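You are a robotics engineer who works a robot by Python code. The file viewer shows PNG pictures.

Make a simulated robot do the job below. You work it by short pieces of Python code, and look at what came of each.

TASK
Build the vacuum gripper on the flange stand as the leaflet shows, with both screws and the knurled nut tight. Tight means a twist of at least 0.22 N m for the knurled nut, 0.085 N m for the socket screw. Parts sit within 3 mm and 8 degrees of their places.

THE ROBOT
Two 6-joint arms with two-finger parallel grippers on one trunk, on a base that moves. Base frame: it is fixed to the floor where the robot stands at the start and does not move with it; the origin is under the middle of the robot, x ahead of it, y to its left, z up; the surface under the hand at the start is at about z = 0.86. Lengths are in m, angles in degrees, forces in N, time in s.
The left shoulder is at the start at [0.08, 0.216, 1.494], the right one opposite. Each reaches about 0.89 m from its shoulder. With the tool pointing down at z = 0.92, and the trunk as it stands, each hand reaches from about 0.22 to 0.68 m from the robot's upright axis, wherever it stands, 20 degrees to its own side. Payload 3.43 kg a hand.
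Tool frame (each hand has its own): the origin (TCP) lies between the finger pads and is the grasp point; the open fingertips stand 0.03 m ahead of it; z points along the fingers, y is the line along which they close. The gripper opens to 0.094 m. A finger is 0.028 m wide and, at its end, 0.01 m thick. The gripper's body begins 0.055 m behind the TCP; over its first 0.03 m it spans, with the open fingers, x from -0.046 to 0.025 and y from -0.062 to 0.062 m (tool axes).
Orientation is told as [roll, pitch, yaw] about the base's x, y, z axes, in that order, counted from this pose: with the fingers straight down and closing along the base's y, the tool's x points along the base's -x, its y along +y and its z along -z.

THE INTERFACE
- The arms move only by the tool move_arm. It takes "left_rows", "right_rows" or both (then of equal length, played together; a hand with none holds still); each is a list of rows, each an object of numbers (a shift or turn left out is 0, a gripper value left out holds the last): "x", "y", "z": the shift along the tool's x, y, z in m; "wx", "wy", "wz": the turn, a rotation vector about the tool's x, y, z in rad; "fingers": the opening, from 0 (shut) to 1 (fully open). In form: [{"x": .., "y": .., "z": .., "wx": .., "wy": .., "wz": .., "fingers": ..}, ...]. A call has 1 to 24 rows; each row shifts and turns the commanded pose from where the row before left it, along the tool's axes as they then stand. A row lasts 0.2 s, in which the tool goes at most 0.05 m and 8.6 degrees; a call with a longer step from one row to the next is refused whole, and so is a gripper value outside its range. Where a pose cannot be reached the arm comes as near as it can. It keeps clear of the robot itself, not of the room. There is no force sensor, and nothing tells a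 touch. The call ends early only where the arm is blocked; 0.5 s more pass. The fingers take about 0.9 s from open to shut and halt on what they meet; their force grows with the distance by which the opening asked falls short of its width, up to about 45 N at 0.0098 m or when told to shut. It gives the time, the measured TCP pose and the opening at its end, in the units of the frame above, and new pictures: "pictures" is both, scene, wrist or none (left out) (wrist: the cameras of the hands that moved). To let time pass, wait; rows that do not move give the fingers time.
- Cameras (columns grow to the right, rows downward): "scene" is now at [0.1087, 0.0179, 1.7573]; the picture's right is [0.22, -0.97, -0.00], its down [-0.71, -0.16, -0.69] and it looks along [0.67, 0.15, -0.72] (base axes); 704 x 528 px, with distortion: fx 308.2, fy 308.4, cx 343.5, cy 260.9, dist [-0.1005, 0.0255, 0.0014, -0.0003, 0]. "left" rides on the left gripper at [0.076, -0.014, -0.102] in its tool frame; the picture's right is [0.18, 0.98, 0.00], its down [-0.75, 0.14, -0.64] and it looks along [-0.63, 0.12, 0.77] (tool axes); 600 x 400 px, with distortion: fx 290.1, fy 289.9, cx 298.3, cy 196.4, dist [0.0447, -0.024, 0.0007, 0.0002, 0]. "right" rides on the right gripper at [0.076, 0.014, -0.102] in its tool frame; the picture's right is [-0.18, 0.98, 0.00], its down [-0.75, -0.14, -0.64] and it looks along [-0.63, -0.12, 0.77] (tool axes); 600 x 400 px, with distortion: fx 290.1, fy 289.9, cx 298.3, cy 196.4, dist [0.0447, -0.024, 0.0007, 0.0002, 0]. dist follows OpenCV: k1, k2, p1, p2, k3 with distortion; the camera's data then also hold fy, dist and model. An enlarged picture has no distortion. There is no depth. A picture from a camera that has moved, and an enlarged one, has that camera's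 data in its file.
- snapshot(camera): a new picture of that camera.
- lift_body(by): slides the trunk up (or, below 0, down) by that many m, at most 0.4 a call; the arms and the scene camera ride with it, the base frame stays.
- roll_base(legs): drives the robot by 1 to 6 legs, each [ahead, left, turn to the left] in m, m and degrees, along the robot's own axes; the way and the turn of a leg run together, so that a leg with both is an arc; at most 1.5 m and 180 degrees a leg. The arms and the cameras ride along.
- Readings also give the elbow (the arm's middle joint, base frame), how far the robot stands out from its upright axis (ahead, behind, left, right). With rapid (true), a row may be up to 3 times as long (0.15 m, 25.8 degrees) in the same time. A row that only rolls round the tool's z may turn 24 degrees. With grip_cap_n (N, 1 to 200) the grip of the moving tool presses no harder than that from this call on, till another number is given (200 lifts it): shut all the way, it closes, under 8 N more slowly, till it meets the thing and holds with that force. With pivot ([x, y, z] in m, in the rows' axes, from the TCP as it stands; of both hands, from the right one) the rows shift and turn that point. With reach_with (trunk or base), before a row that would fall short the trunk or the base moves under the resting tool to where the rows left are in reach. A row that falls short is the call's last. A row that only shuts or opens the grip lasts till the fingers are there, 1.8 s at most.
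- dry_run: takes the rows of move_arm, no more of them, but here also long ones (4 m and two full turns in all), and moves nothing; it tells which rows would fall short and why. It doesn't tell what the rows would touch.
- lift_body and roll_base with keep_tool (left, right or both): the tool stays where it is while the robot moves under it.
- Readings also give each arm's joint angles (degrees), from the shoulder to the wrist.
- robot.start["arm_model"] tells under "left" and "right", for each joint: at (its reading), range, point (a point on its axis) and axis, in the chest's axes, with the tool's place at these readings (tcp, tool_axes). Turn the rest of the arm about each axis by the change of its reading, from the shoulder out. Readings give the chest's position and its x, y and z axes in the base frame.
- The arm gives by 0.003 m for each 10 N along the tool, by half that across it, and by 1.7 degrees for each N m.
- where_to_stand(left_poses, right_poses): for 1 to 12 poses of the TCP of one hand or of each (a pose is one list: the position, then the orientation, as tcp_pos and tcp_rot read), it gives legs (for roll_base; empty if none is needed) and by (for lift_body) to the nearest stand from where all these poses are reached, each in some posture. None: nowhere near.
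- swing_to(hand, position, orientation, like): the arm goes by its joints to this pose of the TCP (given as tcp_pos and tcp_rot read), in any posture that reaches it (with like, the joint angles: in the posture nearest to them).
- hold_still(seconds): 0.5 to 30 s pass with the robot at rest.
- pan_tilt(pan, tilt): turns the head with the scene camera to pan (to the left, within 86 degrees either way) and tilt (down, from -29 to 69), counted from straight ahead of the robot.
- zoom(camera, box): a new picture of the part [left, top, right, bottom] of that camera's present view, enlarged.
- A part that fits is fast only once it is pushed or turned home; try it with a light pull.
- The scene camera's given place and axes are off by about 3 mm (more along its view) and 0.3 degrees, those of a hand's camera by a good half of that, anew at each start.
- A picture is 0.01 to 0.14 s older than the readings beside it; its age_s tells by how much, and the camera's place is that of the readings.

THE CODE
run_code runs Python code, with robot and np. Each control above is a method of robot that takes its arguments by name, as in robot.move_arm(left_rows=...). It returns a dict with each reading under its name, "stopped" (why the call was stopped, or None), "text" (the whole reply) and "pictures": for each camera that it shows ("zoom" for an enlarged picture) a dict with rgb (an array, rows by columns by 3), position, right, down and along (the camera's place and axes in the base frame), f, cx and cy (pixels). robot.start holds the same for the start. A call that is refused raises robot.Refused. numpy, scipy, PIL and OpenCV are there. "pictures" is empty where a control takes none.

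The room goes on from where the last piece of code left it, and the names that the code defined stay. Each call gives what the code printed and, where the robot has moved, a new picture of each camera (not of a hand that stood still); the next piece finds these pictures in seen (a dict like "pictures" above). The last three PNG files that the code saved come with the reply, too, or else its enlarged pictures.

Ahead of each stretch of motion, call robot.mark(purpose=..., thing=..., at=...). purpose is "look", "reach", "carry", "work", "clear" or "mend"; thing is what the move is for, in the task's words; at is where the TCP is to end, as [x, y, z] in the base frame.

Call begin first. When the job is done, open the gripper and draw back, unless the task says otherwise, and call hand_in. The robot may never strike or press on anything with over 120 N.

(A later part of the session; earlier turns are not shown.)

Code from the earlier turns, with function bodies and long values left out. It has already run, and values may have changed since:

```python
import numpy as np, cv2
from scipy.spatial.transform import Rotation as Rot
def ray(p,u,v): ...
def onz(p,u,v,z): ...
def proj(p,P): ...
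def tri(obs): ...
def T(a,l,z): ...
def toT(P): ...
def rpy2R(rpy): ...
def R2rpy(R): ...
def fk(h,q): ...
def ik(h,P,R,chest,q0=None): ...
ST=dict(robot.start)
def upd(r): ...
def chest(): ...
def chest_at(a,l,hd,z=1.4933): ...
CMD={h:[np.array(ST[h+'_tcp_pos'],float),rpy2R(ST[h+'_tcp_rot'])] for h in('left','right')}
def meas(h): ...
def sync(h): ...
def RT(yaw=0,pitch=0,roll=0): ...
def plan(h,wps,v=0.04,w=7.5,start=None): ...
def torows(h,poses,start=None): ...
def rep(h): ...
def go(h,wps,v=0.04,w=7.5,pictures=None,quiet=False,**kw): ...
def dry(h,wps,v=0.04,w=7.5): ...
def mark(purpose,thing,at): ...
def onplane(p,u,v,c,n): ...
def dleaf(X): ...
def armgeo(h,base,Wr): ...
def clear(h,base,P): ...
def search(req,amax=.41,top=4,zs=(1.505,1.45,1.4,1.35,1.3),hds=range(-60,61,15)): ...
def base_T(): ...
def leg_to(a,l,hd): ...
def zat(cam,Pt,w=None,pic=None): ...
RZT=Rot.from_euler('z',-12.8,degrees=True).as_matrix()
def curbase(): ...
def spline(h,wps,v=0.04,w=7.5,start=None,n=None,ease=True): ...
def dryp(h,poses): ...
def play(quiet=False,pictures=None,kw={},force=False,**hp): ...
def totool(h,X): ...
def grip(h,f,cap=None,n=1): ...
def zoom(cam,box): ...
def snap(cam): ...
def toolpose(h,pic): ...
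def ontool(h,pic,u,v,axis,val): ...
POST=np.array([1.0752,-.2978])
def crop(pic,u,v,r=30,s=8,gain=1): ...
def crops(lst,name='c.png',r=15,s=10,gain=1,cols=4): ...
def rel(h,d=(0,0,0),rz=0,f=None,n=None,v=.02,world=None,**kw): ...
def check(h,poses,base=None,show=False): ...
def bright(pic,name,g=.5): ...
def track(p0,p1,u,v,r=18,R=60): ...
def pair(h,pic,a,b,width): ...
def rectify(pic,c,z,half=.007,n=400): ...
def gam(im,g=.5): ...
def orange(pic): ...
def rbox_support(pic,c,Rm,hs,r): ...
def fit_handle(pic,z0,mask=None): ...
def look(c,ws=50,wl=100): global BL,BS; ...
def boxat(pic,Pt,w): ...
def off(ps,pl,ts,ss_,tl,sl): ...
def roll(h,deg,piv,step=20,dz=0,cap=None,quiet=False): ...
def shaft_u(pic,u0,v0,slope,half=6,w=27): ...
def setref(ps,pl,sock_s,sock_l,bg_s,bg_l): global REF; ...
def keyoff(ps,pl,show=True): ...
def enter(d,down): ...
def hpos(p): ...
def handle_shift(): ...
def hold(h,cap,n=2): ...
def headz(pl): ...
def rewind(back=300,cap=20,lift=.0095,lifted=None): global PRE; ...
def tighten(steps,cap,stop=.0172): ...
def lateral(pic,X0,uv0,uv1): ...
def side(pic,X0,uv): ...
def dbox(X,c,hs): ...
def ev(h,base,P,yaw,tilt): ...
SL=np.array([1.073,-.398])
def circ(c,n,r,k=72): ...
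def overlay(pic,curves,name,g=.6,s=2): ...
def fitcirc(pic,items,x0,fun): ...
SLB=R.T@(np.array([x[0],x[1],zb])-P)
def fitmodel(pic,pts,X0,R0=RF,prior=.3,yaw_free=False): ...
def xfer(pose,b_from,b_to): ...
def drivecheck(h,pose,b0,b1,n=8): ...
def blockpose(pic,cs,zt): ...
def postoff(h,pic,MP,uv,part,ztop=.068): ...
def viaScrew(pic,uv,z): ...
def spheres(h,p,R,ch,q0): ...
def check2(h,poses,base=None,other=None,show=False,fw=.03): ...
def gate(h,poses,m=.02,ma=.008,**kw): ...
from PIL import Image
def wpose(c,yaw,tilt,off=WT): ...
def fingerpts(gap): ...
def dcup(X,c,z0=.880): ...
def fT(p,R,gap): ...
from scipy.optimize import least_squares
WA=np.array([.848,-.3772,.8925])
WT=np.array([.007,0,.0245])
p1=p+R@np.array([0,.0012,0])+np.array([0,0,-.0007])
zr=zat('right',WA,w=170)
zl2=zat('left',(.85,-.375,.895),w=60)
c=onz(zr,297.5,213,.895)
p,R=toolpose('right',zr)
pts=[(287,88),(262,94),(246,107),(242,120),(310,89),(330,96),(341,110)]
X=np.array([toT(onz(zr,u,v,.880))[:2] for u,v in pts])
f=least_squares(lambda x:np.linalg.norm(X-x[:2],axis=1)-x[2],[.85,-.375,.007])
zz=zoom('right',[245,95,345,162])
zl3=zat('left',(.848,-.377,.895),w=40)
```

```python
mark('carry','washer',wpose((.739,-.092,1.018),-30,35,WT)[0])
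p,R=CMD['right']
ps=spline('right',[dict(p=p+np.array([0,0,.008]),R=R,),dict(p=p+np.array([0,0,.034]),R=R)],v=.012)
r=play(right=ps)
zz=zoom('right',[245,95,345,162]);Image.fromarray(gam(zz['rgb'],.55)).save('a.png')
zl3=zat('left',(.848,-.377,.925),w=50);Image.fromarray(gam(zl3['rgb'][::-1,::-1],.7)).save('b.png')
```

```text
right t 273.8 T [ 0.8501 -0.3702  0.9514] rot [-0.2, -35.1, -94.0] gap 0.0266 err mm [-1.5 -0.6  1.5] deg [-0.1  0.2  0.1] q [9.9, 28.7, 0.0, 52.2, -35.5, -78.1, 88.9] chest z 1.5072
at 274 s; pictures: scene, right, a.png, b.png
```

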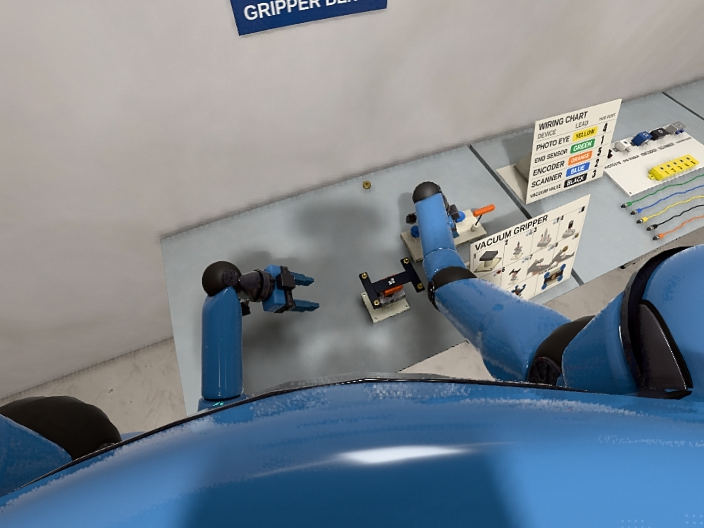

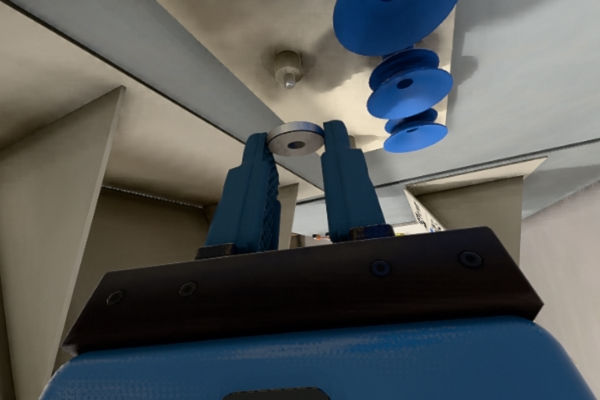

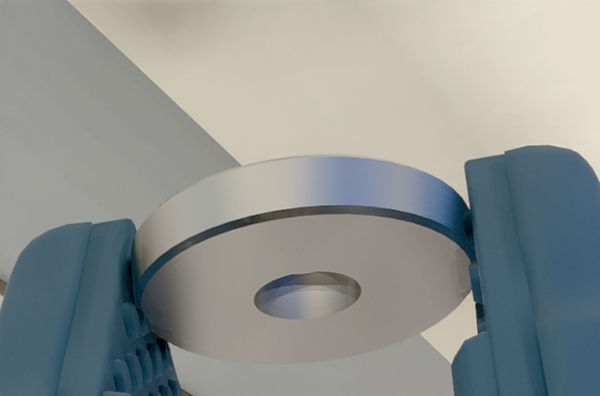

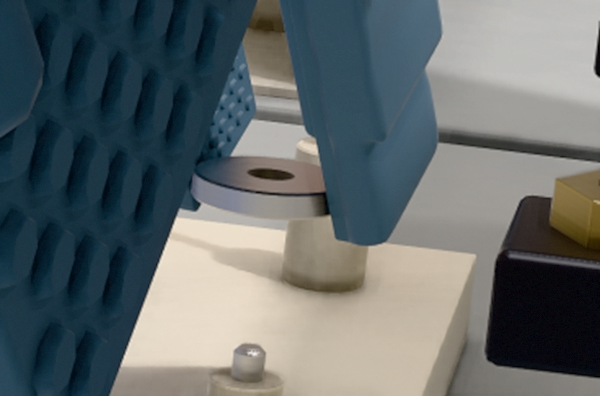

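```python
WT=np.array([.0064,-.0003,.0262])
ph,Rh=wpose((.739,-.092,1.034),-30,35,WT)
def wp(c,yaw,tilt,off): 
    p,R=wpose(c,yaw,tilt,off);return dict(p=p,R=R)
ps=spline('right',[wp((.845,-.335,1.02),-95,35,WT),wp((.80,-.22,1.075),-62,35,WT),wp((.748,-.11,1.06),-34,35,WT),dict(p=ph,R=Rh)],v=.04,w=7.5)
gate('right',ps)
for x in ps: print(np.round(toT(x[0]+x[1]@WT),3),end=' ')
r=play(right=ps,pictures='both')
zr=zoom('right',[235,65,355,145+20]);Image.fromarray(gam(zr['rgb'],.55)).save('a.png')
zl=zat('left',(.739,-.092,1.025),w=70);Image.fromarray(gam(zl['rgb'][::-1,::-1],.7)).save('b.png')
```

```text
right 13 leaf 0.054@5 asm 0.068@12 key 0.092 arm 0.127@12 low 0.995 j6 96@6 err 0.0000 j1 -19..9 j4max 133 j7 32..84
[ 0.849 -0.371  0.95 ] [ 0.848 -0.355  0.989] [ 0.845 -0.338  1.017] [ 0.841 -0.317  1.035] [ 0.832 -0.293  1.052] [ 0.821 -0.267  1.065] [ 0.809 -0.24   1.073] [ 0.797 -0.213  1.075] [ 0.784 -0.184  1.074] [ 0.77  -0.155  1.07 ] [ 0.756 -0.126  1.065] [ 0.744 -0.102  1.052] [ 0.739 -0.092  1.034] right t 276.9 T [ 0.7298 -0.0882  1.0583] rot [0.3, -35.2, -17.4] gap 0.0266 err mm [-0.9 -1.3 -0.8] deg [ 0.2 -0.3 -0. ] q [-18.7, -22.2, 0.0, 131.4, -19.1, -79.5, 32.7] chest z 1.5072
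at 277 s; pictures: scene, right, a.png, b.png
```

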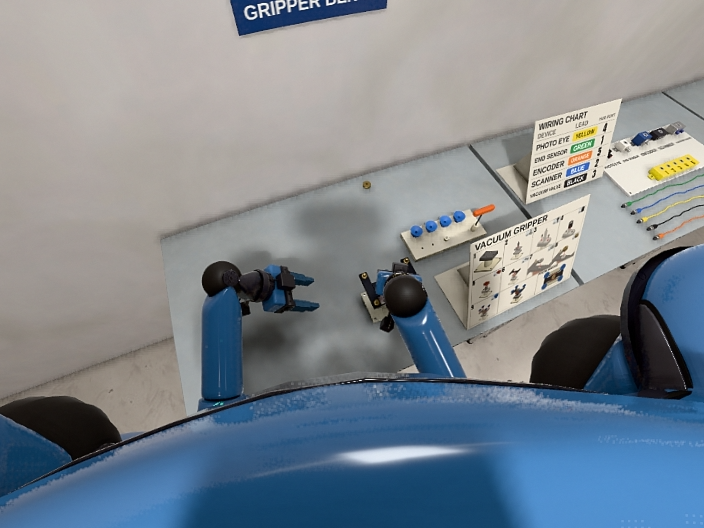

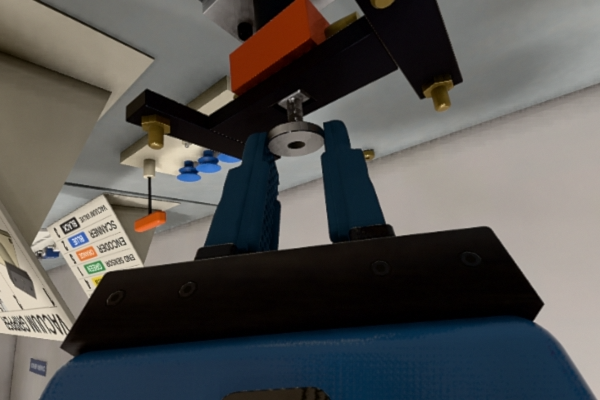

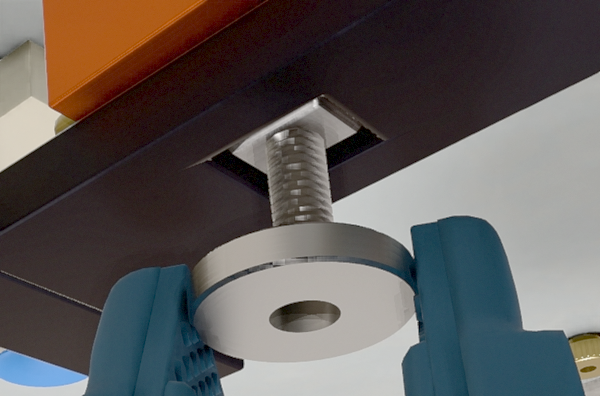

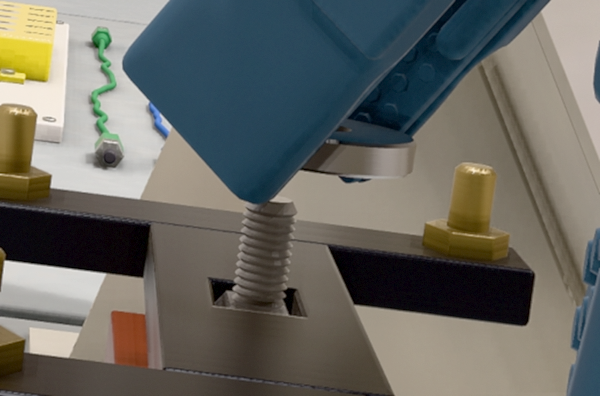

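```python
def fl(pic,u,v): H,W=pic['rgb'].shape[:2];return W-1-u,H-1-v
def az(pic,u,v):
    o,d=ray(pic,u,v);o=toT(o);d=RZT@d;return o,d/np.linalg.norm(d[:2])
def latoff(pic,uvs_ref,uvs_obj,X0):
    "sideways offset (to the left of the view, seen upright) of obj from ref at the range of X0; gives (normal, value)"
    A=lambda uvs: np.mean([np.arctan2(*az(pic,*uv)[1][1::-1]) for uv in uvs])
    a0,a1=A(uvs_ref),A(uvs_obj);o=toT(pic['position']);rg=np.linalg.norm(np.array(X0[:2])-o[:2])
    return np.array([-np.sin(a0),np.cos(a0)]),rg*np.sin(a1-a0),rg
X0=(.739,-.092)
n1,d1,rg1=latoff(zl,[fl(zl,243,215),fl(zl,297,215),fl(zl,233,285),fl(zl,288,288)],[fl(zl,414,155)],X0)
print(n1,d1,rg1)
print('stud width',latoff(zl,[fl(zl,243,215)],[fl(zl,297,215)],X0)[1])
n2,d2,rg2=latoff(zr,[(267,145),(325,140),(273,222),(333,218)],[(269.5,319),(340.5,314)],X0);print(n2,d2,rg2)
print('stud width',latoff(zr,[(273,222)],[(333,218)],X0)[1],'washer width',latoff(zr,[(192,300)],[(417,290)],X0)[1],'hole',latoff(zr,[(269.5,319)],[(340.5,314)],X0)[1])
off=np.linalg.solve(np.array([n1,n2]),[d1-np.sign(d1)*.014,d2]);print('washer - stud',off)
# heights
for nm,uv in dict(tip=(270,203),wbot=(412,170),wtop=(414,141)).items():
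    o,d=az(zl,*fl(zl,*uv));print(nm,(o+d*rg1)[2])
```

```text
[ 0.9936 -0.1126] -0.019527686803458098 0.3545528321669379
stud width -0.007836029542439995
[0.584  0.8118] -0.0013544489561270194 0.13246144683664743
stud width 0.0076641744848727315 washer width 0.027847586293767563 hole 0.00885717637659961
washer - stud [-0.0053  0.0022]
tip 1.0234755852944122
wbot 1.0313075946897043
wtop 1.0355646917664607
at 277 s; pictures: none, as the robot has not moved
```

```python
rel('right',world=(.0049,-.0027,-.004),n=2)
zr=zoom('right',[235,65,355,165]);Image.fromarray(gam(zr['rgb'],.55)).save('a.png')
zl=zat('left',(.739,-.092,1.025),w=70);Image.fromarray(gam(zl['rgb'][::-1,::-1],.7)).save('b.png')
```

```text
right t 277.5 T [ 0.7341 -0.0914  1.0557] rot [0.2, -35.3, -17.4] gap 0.0266 err mm [-1.5 -1.9  0.6] deg [ 0.1 -0.3 -0.1] q [-17.8, -21.4, 0.0, 130.3, -18.7, -78.9, 32.0] chest z 1.5072
at 278 s; pictures: scene, right, a.png, b.png
```

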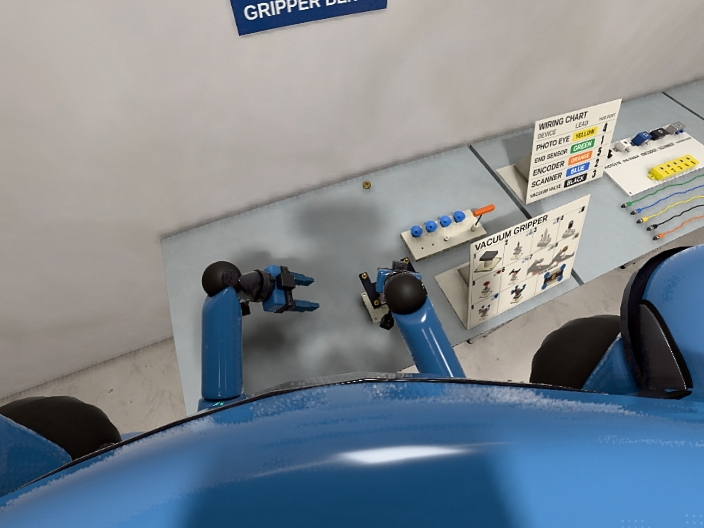

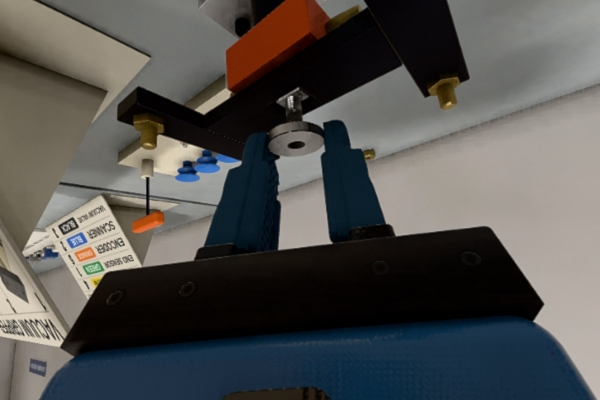

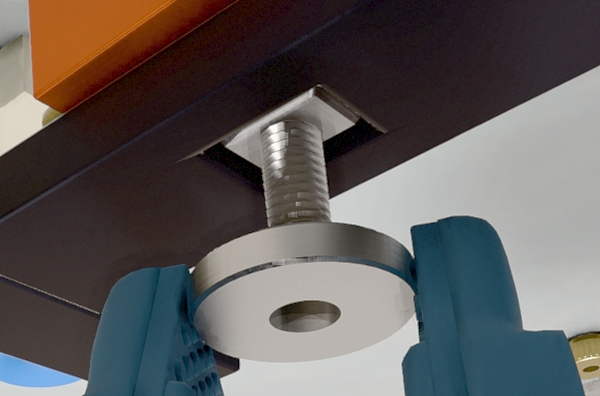

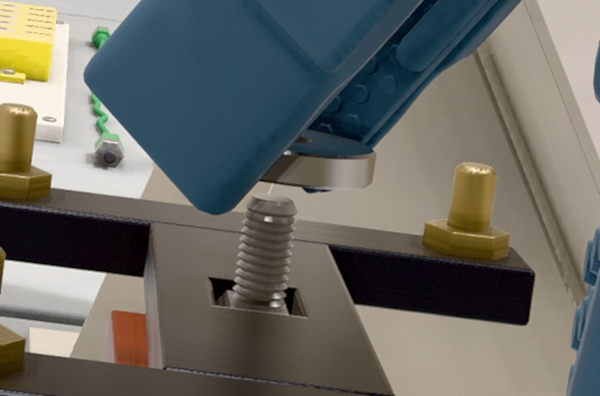

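```python
n1,d1,rg1=latoff(zl,[fl(zl,243,215),fl(zl,297,215),fl(zl,233,285),fl(zl,288,288)],[fl(zl,374,167)],X0)
n2,d2,rg2=latoff(zr,[(261,135),(321,130),(268,224),(331,219)],[(269.5,319),(340.5,314)],X0);print(n1,d1,n2,d2)
off=np.linalg.solve(np.array([n1,n2]),[d1-np.sign(d1)*.014,d2]);print('washer - stud',off)
for nm,uv in dict(tip=(270,201),wbot=(372,181),wtop=(375,152),corner=(217,214)).items():
    o,d=az(zl,*fl(zl,*uv));print(nm,(o+d*rg1)[2])
# how upright the stud looks in each view
print(latoff(zr,[(261,135),(321,130)],[(268,224),(331,219)],X0)[1],latoff(zl,[fl(zl,233,285),fl(zl,288,288)],[fl(zl,243,215),fl(zl,297,215)],X0)[1])
```

```text
[ 0.9936 -0.1126] -0.014042534190860111 [0.5887 0.8084] -0.0007876954761310784
washer - stud [-0.0001 -0.0009]
tip 1.0236546699441906
wbot 1.0287350437905443
wtop 1.0330279187286946
corner 1.02065193897002
-0.00024065714019880498 4.415709356010822e-05
at 278 s; pictures: none, as the robot has not moved
```

```python
p,R=CMD['right']
p1=p+T(0,.0006,-.002);p2=p+T(0,.0006,-.005);p3=p+T(0,.0006,-.0075)
r=play(right=[(p1,R,None),(p2,R,None),(p3,R,None)])
zr=zoom('right',[235,65,355,165]);Image.fromarray(gam(zr['rgb'],.55)).save('a.png')
zl=zat('left',(.739,-.092,1.025),w=70);Image.fromarray(gam(zl['rgb'][::-1,::-1],.7)).save('b.png')
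```

```text
right t 278.3 T [ 0.7334 -0.0893  1.0512] rot [0.1, -35.4, -17.5] gap 0.0266 err mm [-2.1 -0.4  3.6] deg [-0.  -0.4 -0.2] q [-18.4, -21.6, 0.0, 129.3, -19.3, -78.0, 33.0] chest z 1.5073
at 278 s; pictures: scene, right, a.png, b.png
```

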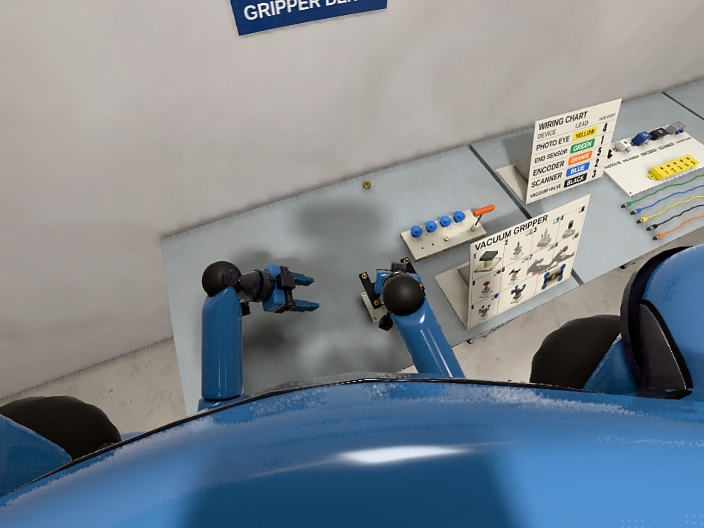

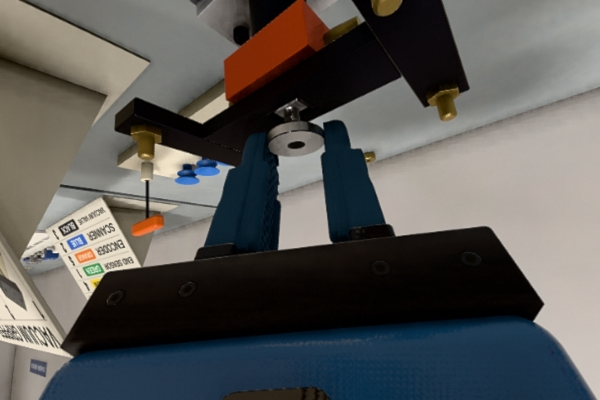

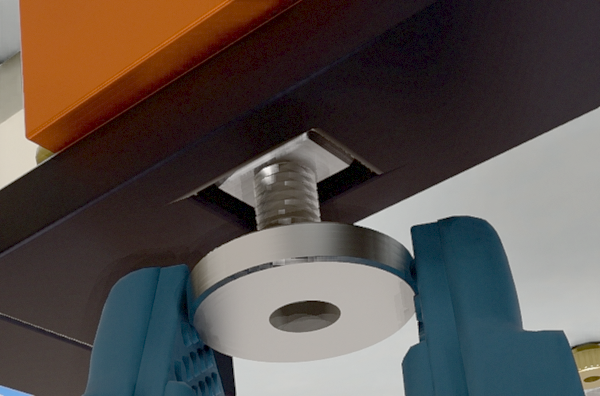

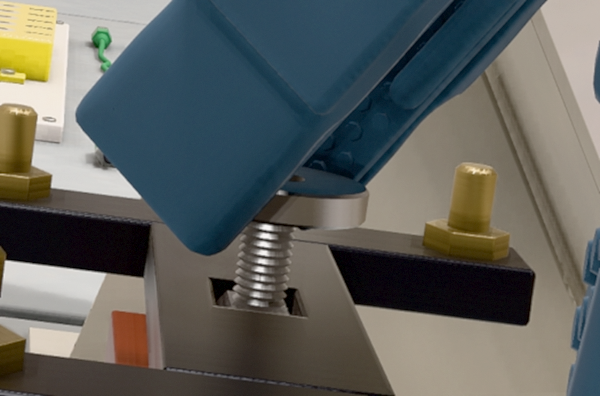

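```python
n1,d1,rg1=latoff(zl,[fl(zl,243,215),fl(zl,297,215),fl(zl,233,285),fl(zl,288,288)],[fl(zl,367.5,208)],X0)
n2,d2,rg2=latoff(zr,[(254,178),(316,173),(257,226),(321,221)],[(269.5,319),(340.5,314)],X0);print(n1,d1,n2,d2)
off=np.linalg.solve(np.array([n1,n2]),[d1-np.sign(d1)*.014,d2]);print('washer - stud',off)
for nm,uv in dict(wbot=(365,221),wtop=(368,193),corner=(205,255)).items():
    o,d=az(zl,*fl(zl,*uv));print(nm,(o+d*rg1)[2])
```

```text
[ 0.9936 -0.1127] -0.013931961138209988 [0.5988 0.8009] 0.0005591978418522314
washer - stud [0.0001 0.0006]
wbot 1.0230666825930737
wtop 1.0272244986719061
corner 1.0147009051426805
at 278 s; pictures: none, as the robot has not moved
```

```python
p,R=CMD['right']
r=play(right=[(p+T(0,-.0009,0),R,None),(p+T(0,-.0009,-.001),R,None)])
zr=zoom('right',[235,65,355,165]);Image.fromarray(gam(zr['rgb'],.55)).save('a.png')
zl=zat('left',(.739,-.092,1.025),w=70);Image.fromarray(gam(zl['rgb'][::-1,::-1],.7)).save('b.png')
```

```text
right t 278.9 T [ 0.7341 -0.0883  1.0477] rot [0.2, -35.3, -17.5] gap 0.0266 err mm [-1.5  1.5  1.1] deg [ 0.1 -0.3 -0.2] q [-18.1, -21.7, 0.0, 129.0, -19.0, -77.6, 32.9] chest z 1.5072
at 279 s; pictures: scene, a.png, b.png
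```

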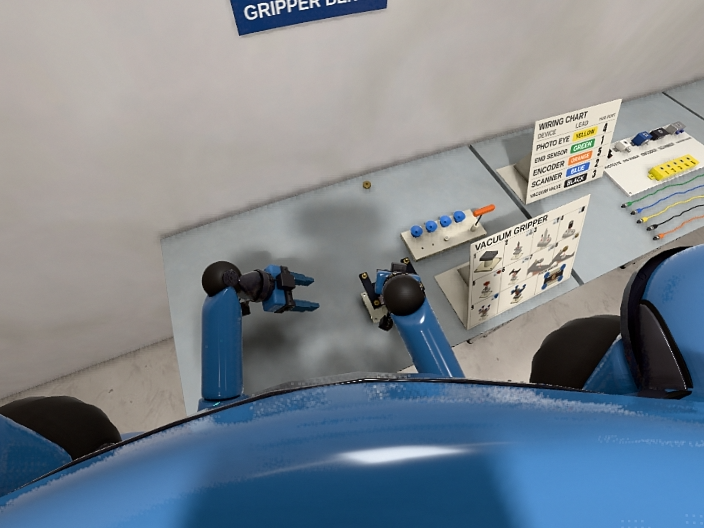

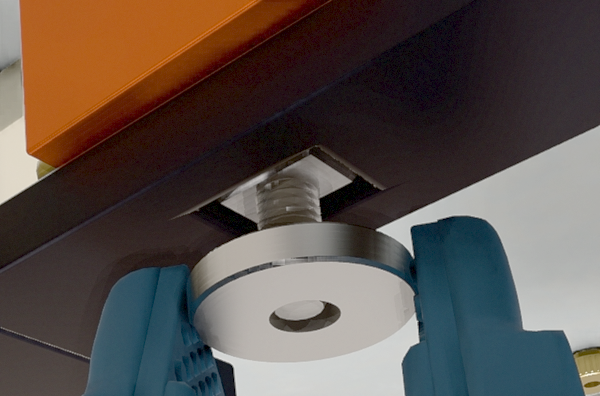

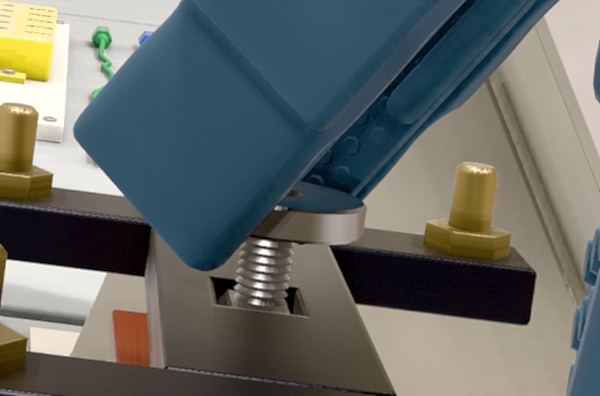

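```python
p,R=CMD['right']
r=play(right=[(p+T(0,-.0002,-.0025),R,None),(p+T(0,-.0002,-.005),R,None)])
zr=zoom('right',[235,65,355,165]);Image.fromarray(gam(zr['rgb'],.55)).save('a.png')
zl=zat('left',(.739,-.092,1.025),w=70);Image.fromarray(gam(zl['rgb'][::-1,::-1],.7)).save('b.png')
```

```text
right t 279.6 T [ 0.7343 -0.0898  1.0421] rot [0.2, -35.2, -17.5] gap 0.0266 err mm [-1.3  0.2  0.5] deg [ 0.1 -0.2 -0.2] q [-18.1, -21.8, 0.0, 128.1, -19.1, -76.5, 33.2] chest z 1.5072
at 280 s; pictures: scene, right, a.png, b.png
```

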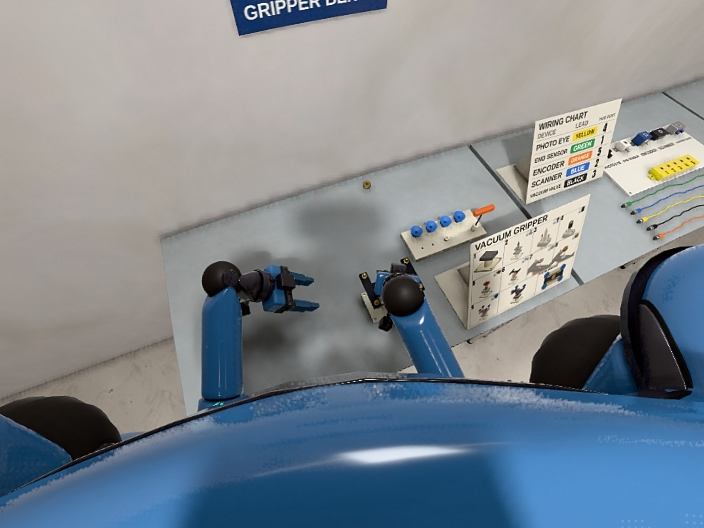

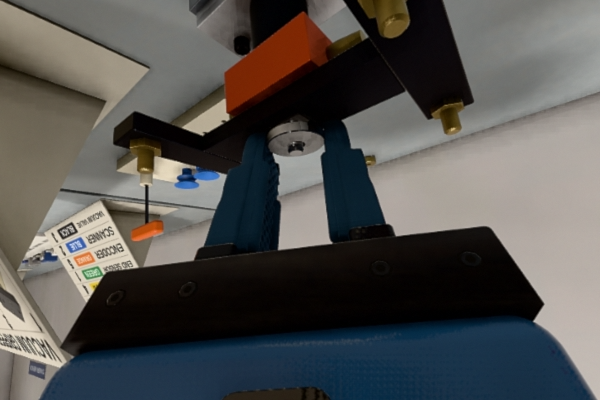

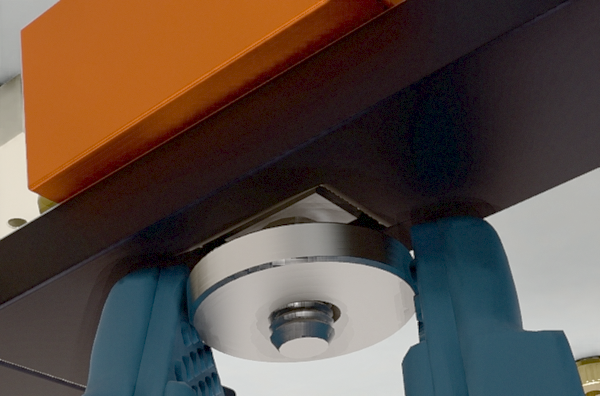

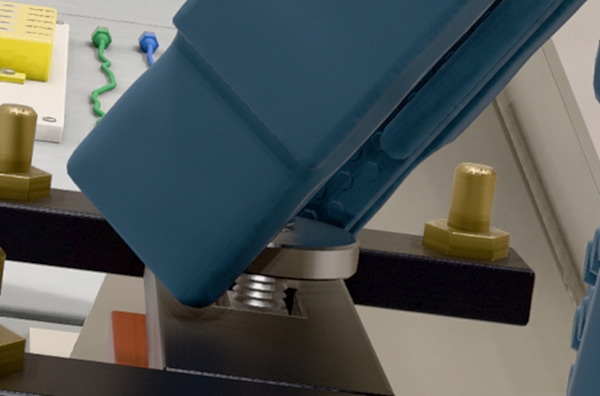

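```python
NUT=np.array([1.179,-.233,.868])
zn=zat('right',NUT,w=50);Image.fromarray(gam(zn['rgb'][::-1,::-1],.8)).save('a.png')
zn2=zat('left',NUT,w=50);Image.fromarray(gam(zn2['rgb'][::-1,::-1],.8)).save('b.png')
zn3=zat('scene',NUT,w=40);Image.fromarray(gam(zn3['rgb'],.8)).save('c.png')
print(robot.start['arm_model']['left'])
```

```text
{'at': [7.02, 22.98, 0.0, 79.04, 0.0, -102.02, -7.02], 'range': [[-107.0, 107.0], [-66.0, 124.0], [0.0, 0.0], [2.0, 147.0], [-164.0, 164.0], [-115.0, 115.0], [-172.0, 172.0]], 'point': [[0.0795, 0.2156, 0.1021], [0.0796, 0.2156, 0.0002], [0.1217, 0.2208, -0.0999], [0.2539, 0.2371, -0.319], [0.3602, 0.2502, -0.334], [0.5698, 0.276, -0.2889], [0.5698, 0.276, -0.3589]], 'axis': [[-0.0003, 0.0, 1.0], [0.1222, -0.9925, 0.0], [0.0, 0.0, 0.0], [0.1222, -0.9925, 0.0], [-0.9707, -0.1195, -0.2085], [0.1222, -0.9925, 0.0], [-0.0003, -0.0001, 1.0]], 'slides': [False, False, False, False, False, False, False], 'tcp': [0.5699, 0.276, -0.4939], 'tool_axes': [[-1.0, 0.0, -0.0003], [0.0, 1.0, 0.0001], [0.0003, 0.0001, -1.0]]}
at 280 s; pictures: a.png, b.png, c.png
```

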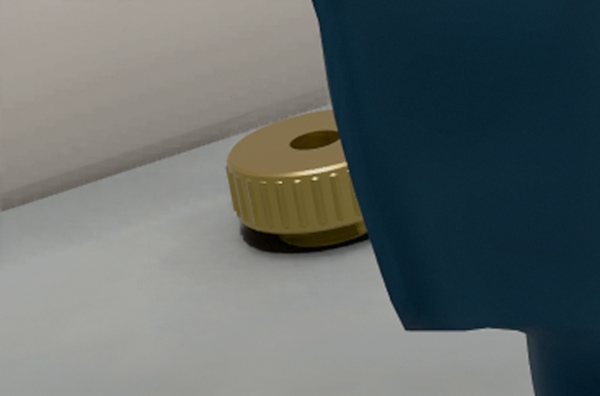

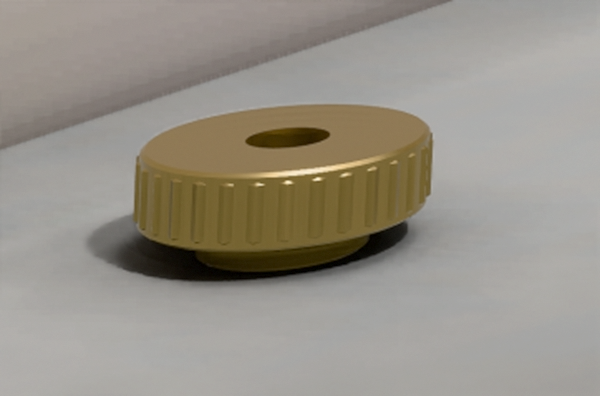

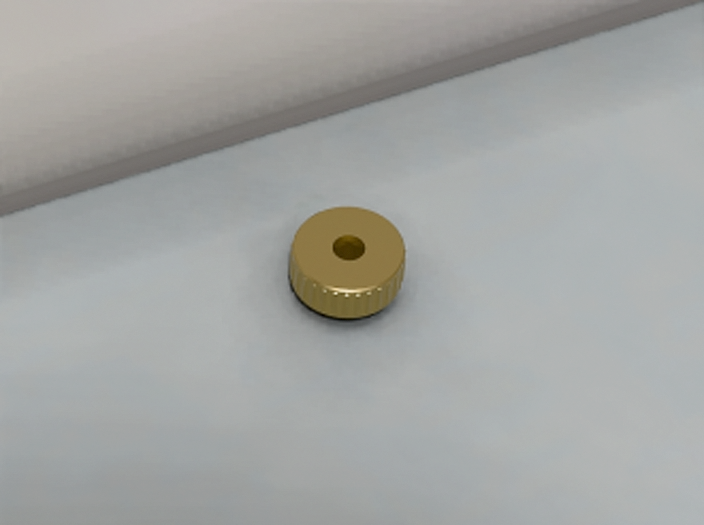

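```python
P,e=tri([(zn,*fl(zn,315,140)),(zn2,*fl(zn2,288,137)),(zn3,348.5,247.5)]);print('nut top',toT(P),e)
for z in(.872,.874,.876,.878):
    print(z,toT(onz(zn3,348.5,247.5,z)),np.linalg.norm(onz(zn3,290,254,z)-onz(zn3,405,244,z)),np.linalg.norm(onz(zn3,332.5,248,z)-onz(zn3,365,247,z)))
print('back edge',toT(onz(zn3,0,217,.86)),toT(onz(zn3,703,6,.86)))
s=snap('scene');print([toT(onz(s,u,v,.86)) for u,v in [(162,238),(300,195),(470,143)]])
rgn=np.linalg.norm(toT(P)[:2]-toT(zn2['position'])[:2])
print('dia',latoff(zn2,[fl(zn2,134,190)],[fl(zn2,434,165)],toT(P))[1],'hub',latoff(zn2,[fl(zn2,196,258)],[fl(zn2,368,243)],toT(P))[1],'hole',latoff(zn2,[fl(zn2,245,141)],[fl(zn2,331,133)],toT(P))[1])
for nm,uv,dr in [('top',(288,137),0),('top near',(258,176),-.0135),('knurl bottom',(254,251),-.014),('hub bottom',(258,271),-.008)]:
    o,d=az(zn2,*fl(zn2,*uv));print(nm,(o+d*(rgn+dr))[2])
zf=zoom('scene',[462,215,592,335]);Image.fromarray(zf['rgb']).save('a.png')
zf=zoom('scene',[490,250,575,314]);Image.fromarray(zf['rgb']).save('b.png')
zf=zoom('scene',[300,140,440,245]);Image.fromarray(zf['rgb']).save('c.png')
```

```text
nut top [ 1.1805 -0.2353  0.876 ] [0.0025, 0.0015, 0.0018]
0.872 [ 1.1821 -0.2354  0.872 ] 0.031158807223675488 0.008735979312034224
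0.874 [ 1.1805 -0.2345  0.874 ] 0.03108785468530894 0.008716086384077833
0.876 [ 1.1789 -0.2336  0.876 ] 0.03101690214694236 0.008696193456121498
0.878 [ 1.1773 -0.2327  0.878 ] 0.030945949608575808 0.008676300528165162
back edge [ 1.2383 -0.1575  0.86  ] [ 1.2338 -0.3701  0.86  ]
[array([1.2528, 0.5253, 0.86  ]), array([1.2384, 0.0115, 0.86  ]), array([ 1.2377, -0.7511,  0.86  ])]
dia -0.031025647950233288 hub -0.017829929047139537 hole -0.008887134960938564
top 0.8757837867792674
top near 0.8750407087194987
knurl bottom 0.8646732391971759
hub bottom 0.8596484483353317
at 280 s; pictures: a.png, b.png, c.png
```

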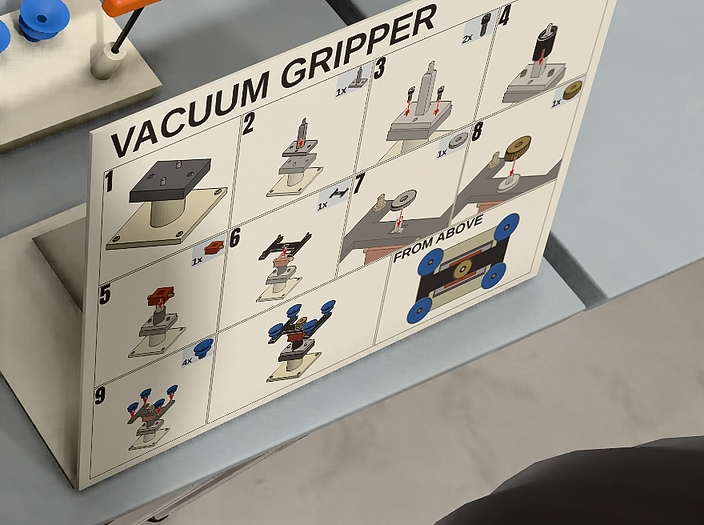

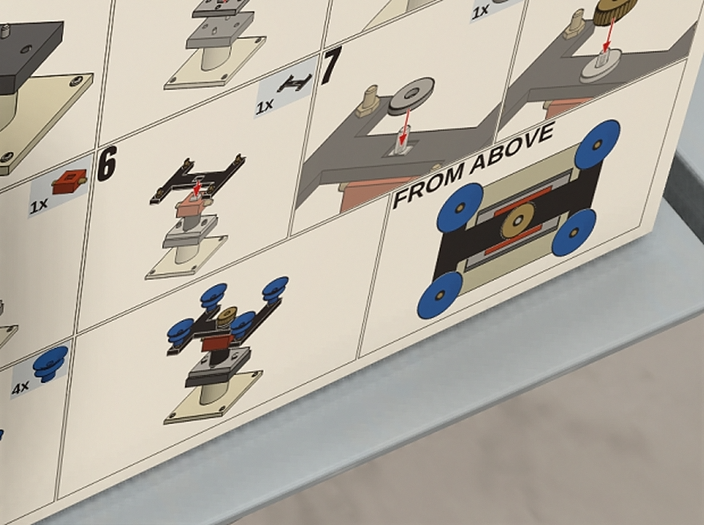

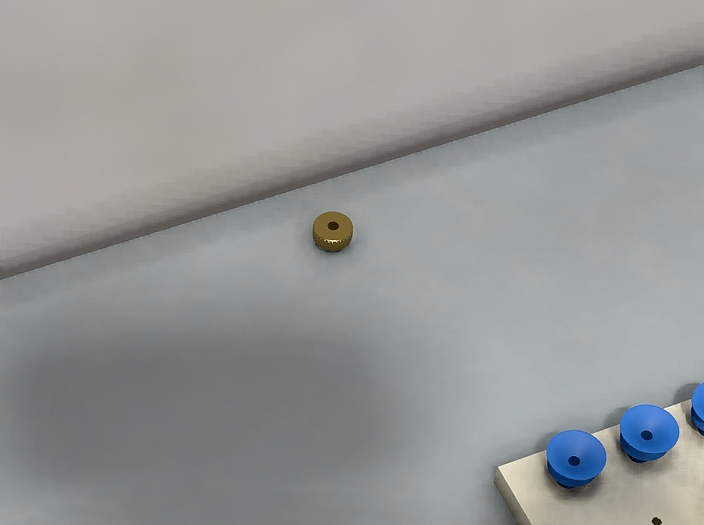

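```python
zf=zoom('scene',[0,300,200,450]);Image.fromarray(zf['rgb']).save('a.png')
s0=robot.start['pictures']['scene'];Image.fromarray(s0['rgb']).save('b.png')
zg=zoom('scene',[220,0,400,135]);Image.fromarray(zg['rgb']).save('c.png')
```

```text
at 280 s; pictures: a.png, b.png, c.png
```

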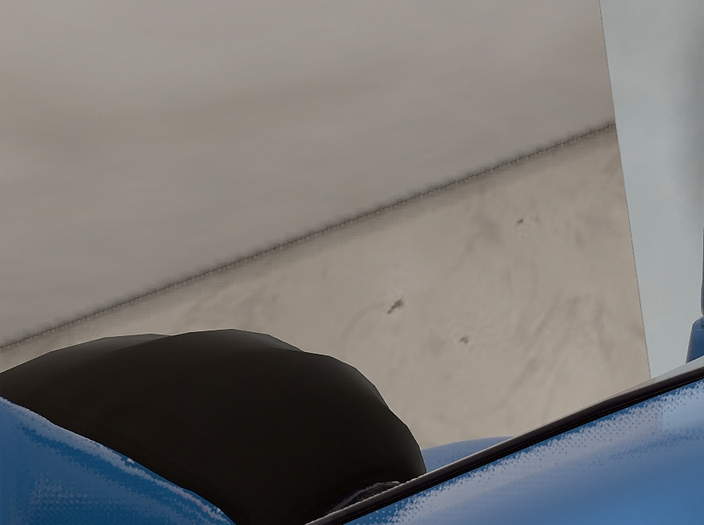

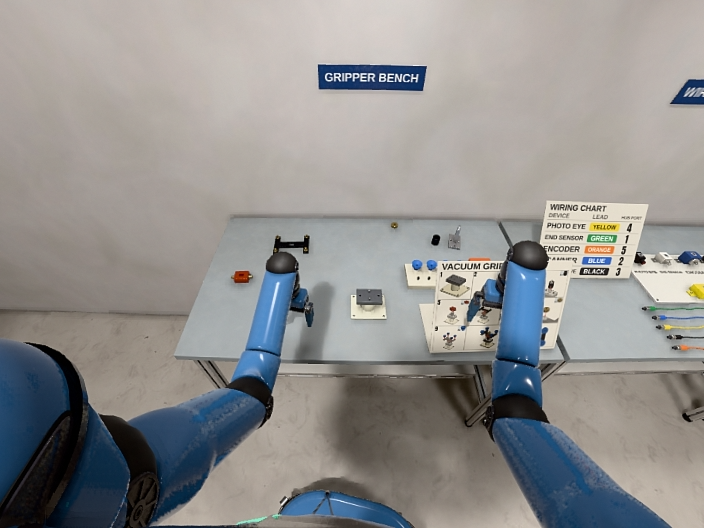

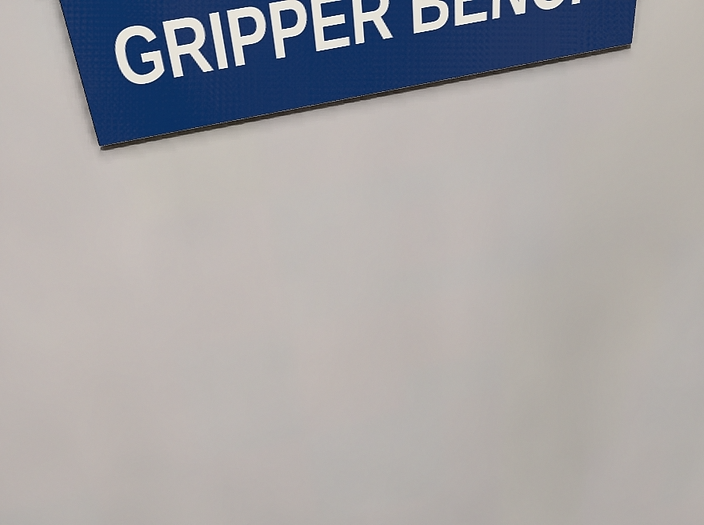

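```python
print([toT(onz(zf,u,v,0)) for u,v in [(612,124),(300,238),(10,343)]])
print([toT(onz(s0,u,v,0)) for u,v in [(180,315),(10,310)]])
for a,b in [((100,146),(318.5,89)),((631,44),(423,91))]:
    P,e=tri([(zg,*a),(s0,*b)]);print(toT(P),e)
```

```text
[array([ 1.267 ,  0.9131, -0.    ]), array([1.2739, 1.4519, 0.    ]), array([1.2814, 1.903 , 0.    ])]
[array([1.2677, 1.1291, 0.    ]), array([1.2829, 2.477 , 0.    ])]
[1.2387 0.081  1.4264] [0.0008, 0.0008]
[ 1.2436 -0.2791  1.4216] [0.0004, 0.0004]
at 280 s; pictures: none, as the robot has not moved
```

```python
print(ST['stands out'],ST['trunk travel left (down, up)'],curbase())
print(robot.start['text'][:1500])
NUT=np.array([1.180,-.2345,.876])
pn=T(NUT[0],NUT[1],.8925)
def rpy(R): return list(Rot.from_matrix(R@np.diag([-1,1,-1])).as_euler('xyz',degrees=True))
w=robot.where_to_stand(left_poses=[list(map(float,pn))+[0,0,12.8],list(map(float,pn+[0,0,.1]))+[0,0,12.8]]);print(w['text'])
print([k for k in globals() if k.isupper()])
```

```text
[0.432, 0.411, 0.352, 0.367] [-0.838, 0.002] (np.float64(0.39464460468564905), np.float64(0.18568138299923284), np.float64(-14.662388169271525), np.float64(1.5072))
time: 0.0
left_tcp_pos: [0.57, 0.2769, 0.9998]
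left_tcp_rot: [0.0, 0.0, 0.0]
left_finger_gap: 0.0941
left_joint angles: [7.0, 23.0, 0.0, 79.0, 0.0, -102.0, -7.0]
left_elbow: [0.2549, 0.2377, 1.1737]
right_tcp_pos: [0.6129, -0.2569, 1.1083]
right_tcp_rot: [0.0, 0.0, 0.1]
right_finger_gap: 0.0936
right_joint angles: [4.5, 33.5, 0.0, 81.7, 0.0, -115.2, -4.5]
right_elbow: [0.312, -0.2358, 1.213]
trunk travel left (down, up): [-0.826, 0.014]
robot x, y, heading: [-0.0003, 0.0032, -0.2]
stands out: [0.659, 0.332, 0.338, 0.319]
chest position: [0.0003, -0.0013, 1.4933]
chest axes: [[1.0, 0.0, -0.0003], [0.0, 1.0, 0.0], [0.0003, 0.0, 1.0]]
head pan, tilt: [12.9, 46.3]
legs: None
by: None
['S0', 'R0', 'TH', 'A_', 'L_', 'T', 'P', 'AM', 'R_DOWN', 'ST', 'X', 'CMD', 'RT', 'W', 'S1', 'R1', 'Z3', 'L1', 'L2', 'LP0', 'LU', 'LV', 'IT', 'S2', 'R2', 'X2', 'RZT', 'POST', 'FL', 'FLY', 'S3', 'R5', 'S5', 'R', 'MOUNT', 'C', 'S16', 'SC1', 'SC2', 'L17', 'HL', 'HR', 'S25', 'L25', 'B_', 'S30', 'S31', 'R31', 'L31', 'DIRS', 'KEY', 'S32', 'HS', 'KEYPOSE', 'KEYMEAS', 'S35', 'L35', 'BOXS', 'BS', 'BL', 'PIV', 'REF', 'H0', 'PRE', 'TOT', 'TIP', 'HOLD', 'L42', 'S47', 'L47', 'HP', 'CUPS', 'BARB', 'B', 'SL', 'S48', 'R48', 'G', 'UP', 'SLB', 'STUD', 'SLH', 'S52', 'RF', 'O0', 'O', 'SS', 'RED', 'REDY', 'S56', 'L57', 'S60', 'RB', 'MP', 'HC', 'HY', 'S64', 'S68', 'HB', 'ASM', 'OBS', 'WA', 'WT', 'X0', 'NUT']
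at 280 s; pictures: scene
```

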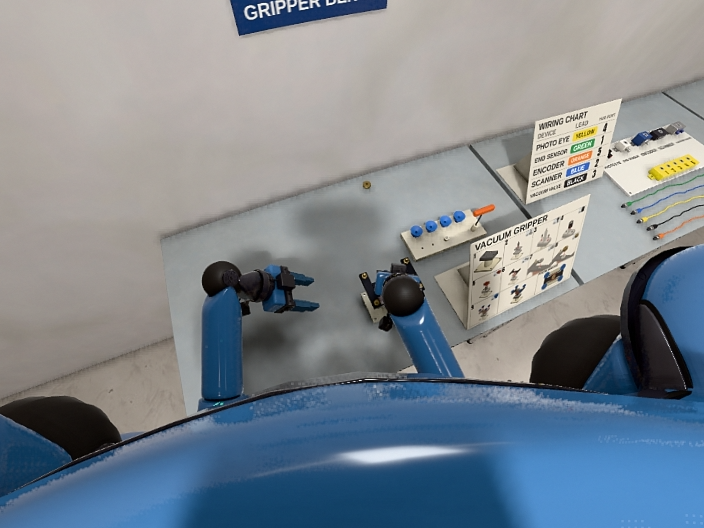

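```python
for k,v in list(globals().items()):
    if isinstance(v,dict) and 'rgb' in v and 'position' in v and k.isupper() and k[0]=='S':
        al=RZT@np.array(v['along']);print(k,toT(v['position']),'az %.0f el %.0f'%(np.degrees(np.arctan2(al[1],al[0])),np.degrees(np.arcsin(al[2]))))
print('now',toT(s['position']))
print(POST if 'POST' in globals() else None, SL, SLB)
```

```text
S0 [ 0.11   -0.0066  1.7573] az 0 el -46
S1 [ 0.1099 -0.0063  1.7573] az 0 el -46
S2 [ 0.4863 -0.1278  1.7375] az -7 el -62
S3 [ 0.4864 -0.1273  1.7374] az -8 el -62
S5 [ 0.4859 -0.1279  1.6379] az -7 el -62
S16 [ 0.4861 -0.1284  1.7487] az -7 el -62
S25 [ 0.4861 -0.1272  1.7487] az -8 el -62
S30 [ 0.4861 -0.1277  1.7506] az -7 el -62
S31 [ 0.2787 -0.149   1.7508] az -7 el -62
S32 [ 0.2824 -0.1487  1.7506] az -7 el -62
S35 [ 0.2821 -0.1485  1.7506] az -7 el -62
S47 [ 0.2825 -0.1488  1.7506] az -7 el -62
S48 [ 0.4846 -0.1308  1.7507] az -8 el -62
S52 [ 0.4873 -0.1306  1.7506] az -8 el -62
S56 [ 0.4871 -0.1307  1.7506] az -8 el -62
S60 [0.4838 0.1526 1.7505] az -23 el -62
S64 [0.4829 0.1523 1.7506] az -23 el -62
S68 [0.4832 0.1524 1.7503] az -23 el -62
now [0.4831 0.1528 1.7503]
[ 1.0752 -0.2978] [ 1.073 -0.398] [ 0.0071 -0.0001  0.0392]
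at 280 s; pictures: none, as the robot has not moved
```

```python
def wts(h,a,l,z,yaw,tilt):
    R=RT(yaw,-tilt);rp=Rot.from_matrix(R@np.diag([-1,1,-1])).as_euler('xyz',degrees=True)
    w=robot.where_to_stand(**{h+'_poses':[list(map(float,T(a,l,z)))+list(map(float,rp))]})
    if w['legs'] is None: return None
    b=np.array(curbase()[:3],float)
    for lg in w['legs']:
        th=np.radians(b[2]);t=np.radians(lg[2])
        M=np.eye(2) if abs(t)<1e-6 else np.array([[np.sin(t),np.cos(t)-1],[1-np.cos(t),np.sin(t)]])/t
        d=M@np.array(lg[:2]);b+=np.array([np.cos(th)*d[0]-np.sin(th)*d[1],np.sin(th)*d[0]+np.cos(th)*d[1],lg[2]])
    return np.round(b,3),w['legs'],w['by']
for h in('left','right'):
  for a,tl in [(1.0,0),(1.05,0),(1.1,0),(1.13,0),(1.16,0),(1.18,15),(1.18,30),(1.18,45)]:
    print(h,a,tl,wts(h,a,-.235,.895,0,tl))
```

```text
left 1.0 0 (array([  0.372,  -0.196, -44.662]), [[0.075, -0.375, 0.0], [0.0, 0.0, -30.0]], -0.1)
left 1.05 0 (array([  0.372,  -0.196, -29.662]), [[0.075, -0.375, 0.0], [0.0, 0.0, -15.0]], -0.2)
left 1.1 0 (array([  0.372,  -0.196, -74.662]), [[0.075, -0.375, 0.0], [0.0, 0.0, -60.0]], -0.2)
left 1.13 0 (array([  0.372,  -0.196, -74.662]), [[0.075, -0.375, 0.0], [0.0, 0.0, -60.0]], -0.2)
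left 1.16 0 (array([  0.372,  -0.196, -74.662]), [[0.075, -0.375, 0.0], [0.0, 0.0, -60.0]], -0.2)
left 1.18 15 (array([  0.372,  -0.196, -74.662]), [[0.075, -0.375, 0.0], [0.0, 0.0, -60.0]], -0.3)
left 1.18 30 (array([  0.372,  -0.196, -44.662]), [[0.075, -0.375, 0.0], [0.0, 0.0, -30.0]], -0.3)
left 1.18 45 (array([  0.372,  -0.196, -29.662]), [[0.075, -0.375, 0.0], [0.0, 0.0, -15.0]], -0.3)
right 1.0 0 (array([ 0.376,  0.113, 15.338]), [[0.0, -0.075, 0.0], [0.0, 0.0, 30.0]], -0.2)
right 1.05 0 (array([ 0.357,  0.041, 45.338]), [[0.0, -0.15, 0.0], [0.0, 0.0, 60.0]], -0.2)
right 1.1 0 (array([ 0.372, -0.196, 45.338]), [[0.075, -0.375, 0.0], [0.0, 0.0, 60.0]], -0.2)
right 1.13 0 (array([ 0.376,  0.113, 45.338]), [[0.0, -0.075, 0.0], [0.0, 0.0, 60.0]], -0.3)
right 1.16 0 None
right 1.18 15 (array([ 0.372, -0.196, 45.338]), [[0.075, -0.375, 0.0], [0.0, 0.0, 60.0]], -0.3)
right 1.18 30 (array([ 0.376,  0.113, 45.338]), [[0.0, -0.075, 0.0], [0.0, 0.0, 60.0]], -0.4)
right 1.18 45 (array([ 0.395,  0.186, 15.338]), [[0.0, 0.0, 30.0]], -0.4)
at 280 s; pictures: scene
```

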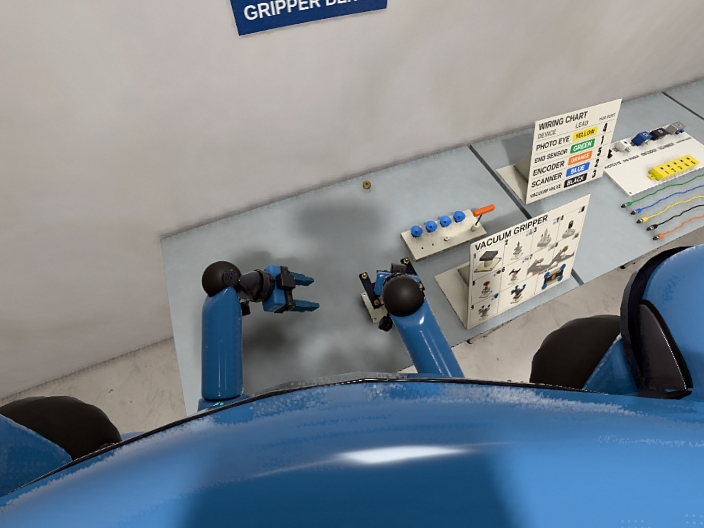

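```python
import io,contextlib,itertools
def quiet(f,*a,**k):
    with contextlib.redirect_stdout(io.StringIO()): return f(*a,**k)
CAM={'right':(np.array([.076,.014,-.102]),np.array([[-.18,.98,0],[-.75,-.14,-.64],[-.63,-.12,.77]])),'left':(np.array([.076,-.014,-.102]),np.array([[.18,.98,0],[-.75,.14,-.64],[-.63,.12,.77]]))}
def camuv(h,p,R,P):
    c,M=CAM[h];x=M@(R.T@(P-p)-c);return 298+290*x[0]/x[2],196+290*x[1]/x[2],toT(p+R@c)
SB=(.392,.185,-15,1.507);NL=(.375,-.03,-60,1.507)
LP=[(T(.739,-.092,1.06),RT(y,0)) for y in (0,-60,-120,-180,60)]
res=[]
for a,l,z,yaw,tilt in itertools.product((.76,.81,.86),(-.28,-.33,-.38),(1.17,1.21),(60,85,110),(20,35)):
    p,R=T(a,l,z),RT(yaw,-tilt);u,v,c=camuv('right',p,R,T(.739,-.092,1.02))
    if not(60<u<540 and (30<v<105 or(265<u<335 and v<215))): continue
    o=np.array([quiet(check2,'right',[(p,R,None)],base=SB,other=lp)[0] for lp in LP])
    if o[:,6].max()>.001 or o[0,5]>112: continue
    res.append((min(o[0,0],o[:,3].min()),a,l,z,yaw,tilt,round(u),round(v),*np.round(c,2),round(o[0,0],3),round(o[:,3].min(),3),round(o[0,5]),round(o[0,10])))
for x in sorted(res,reverse=True)[:25]: print([float(round(y,3)) for y in x])
```

```text
at 280 s; pictures: none, as the robot has not moved
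```

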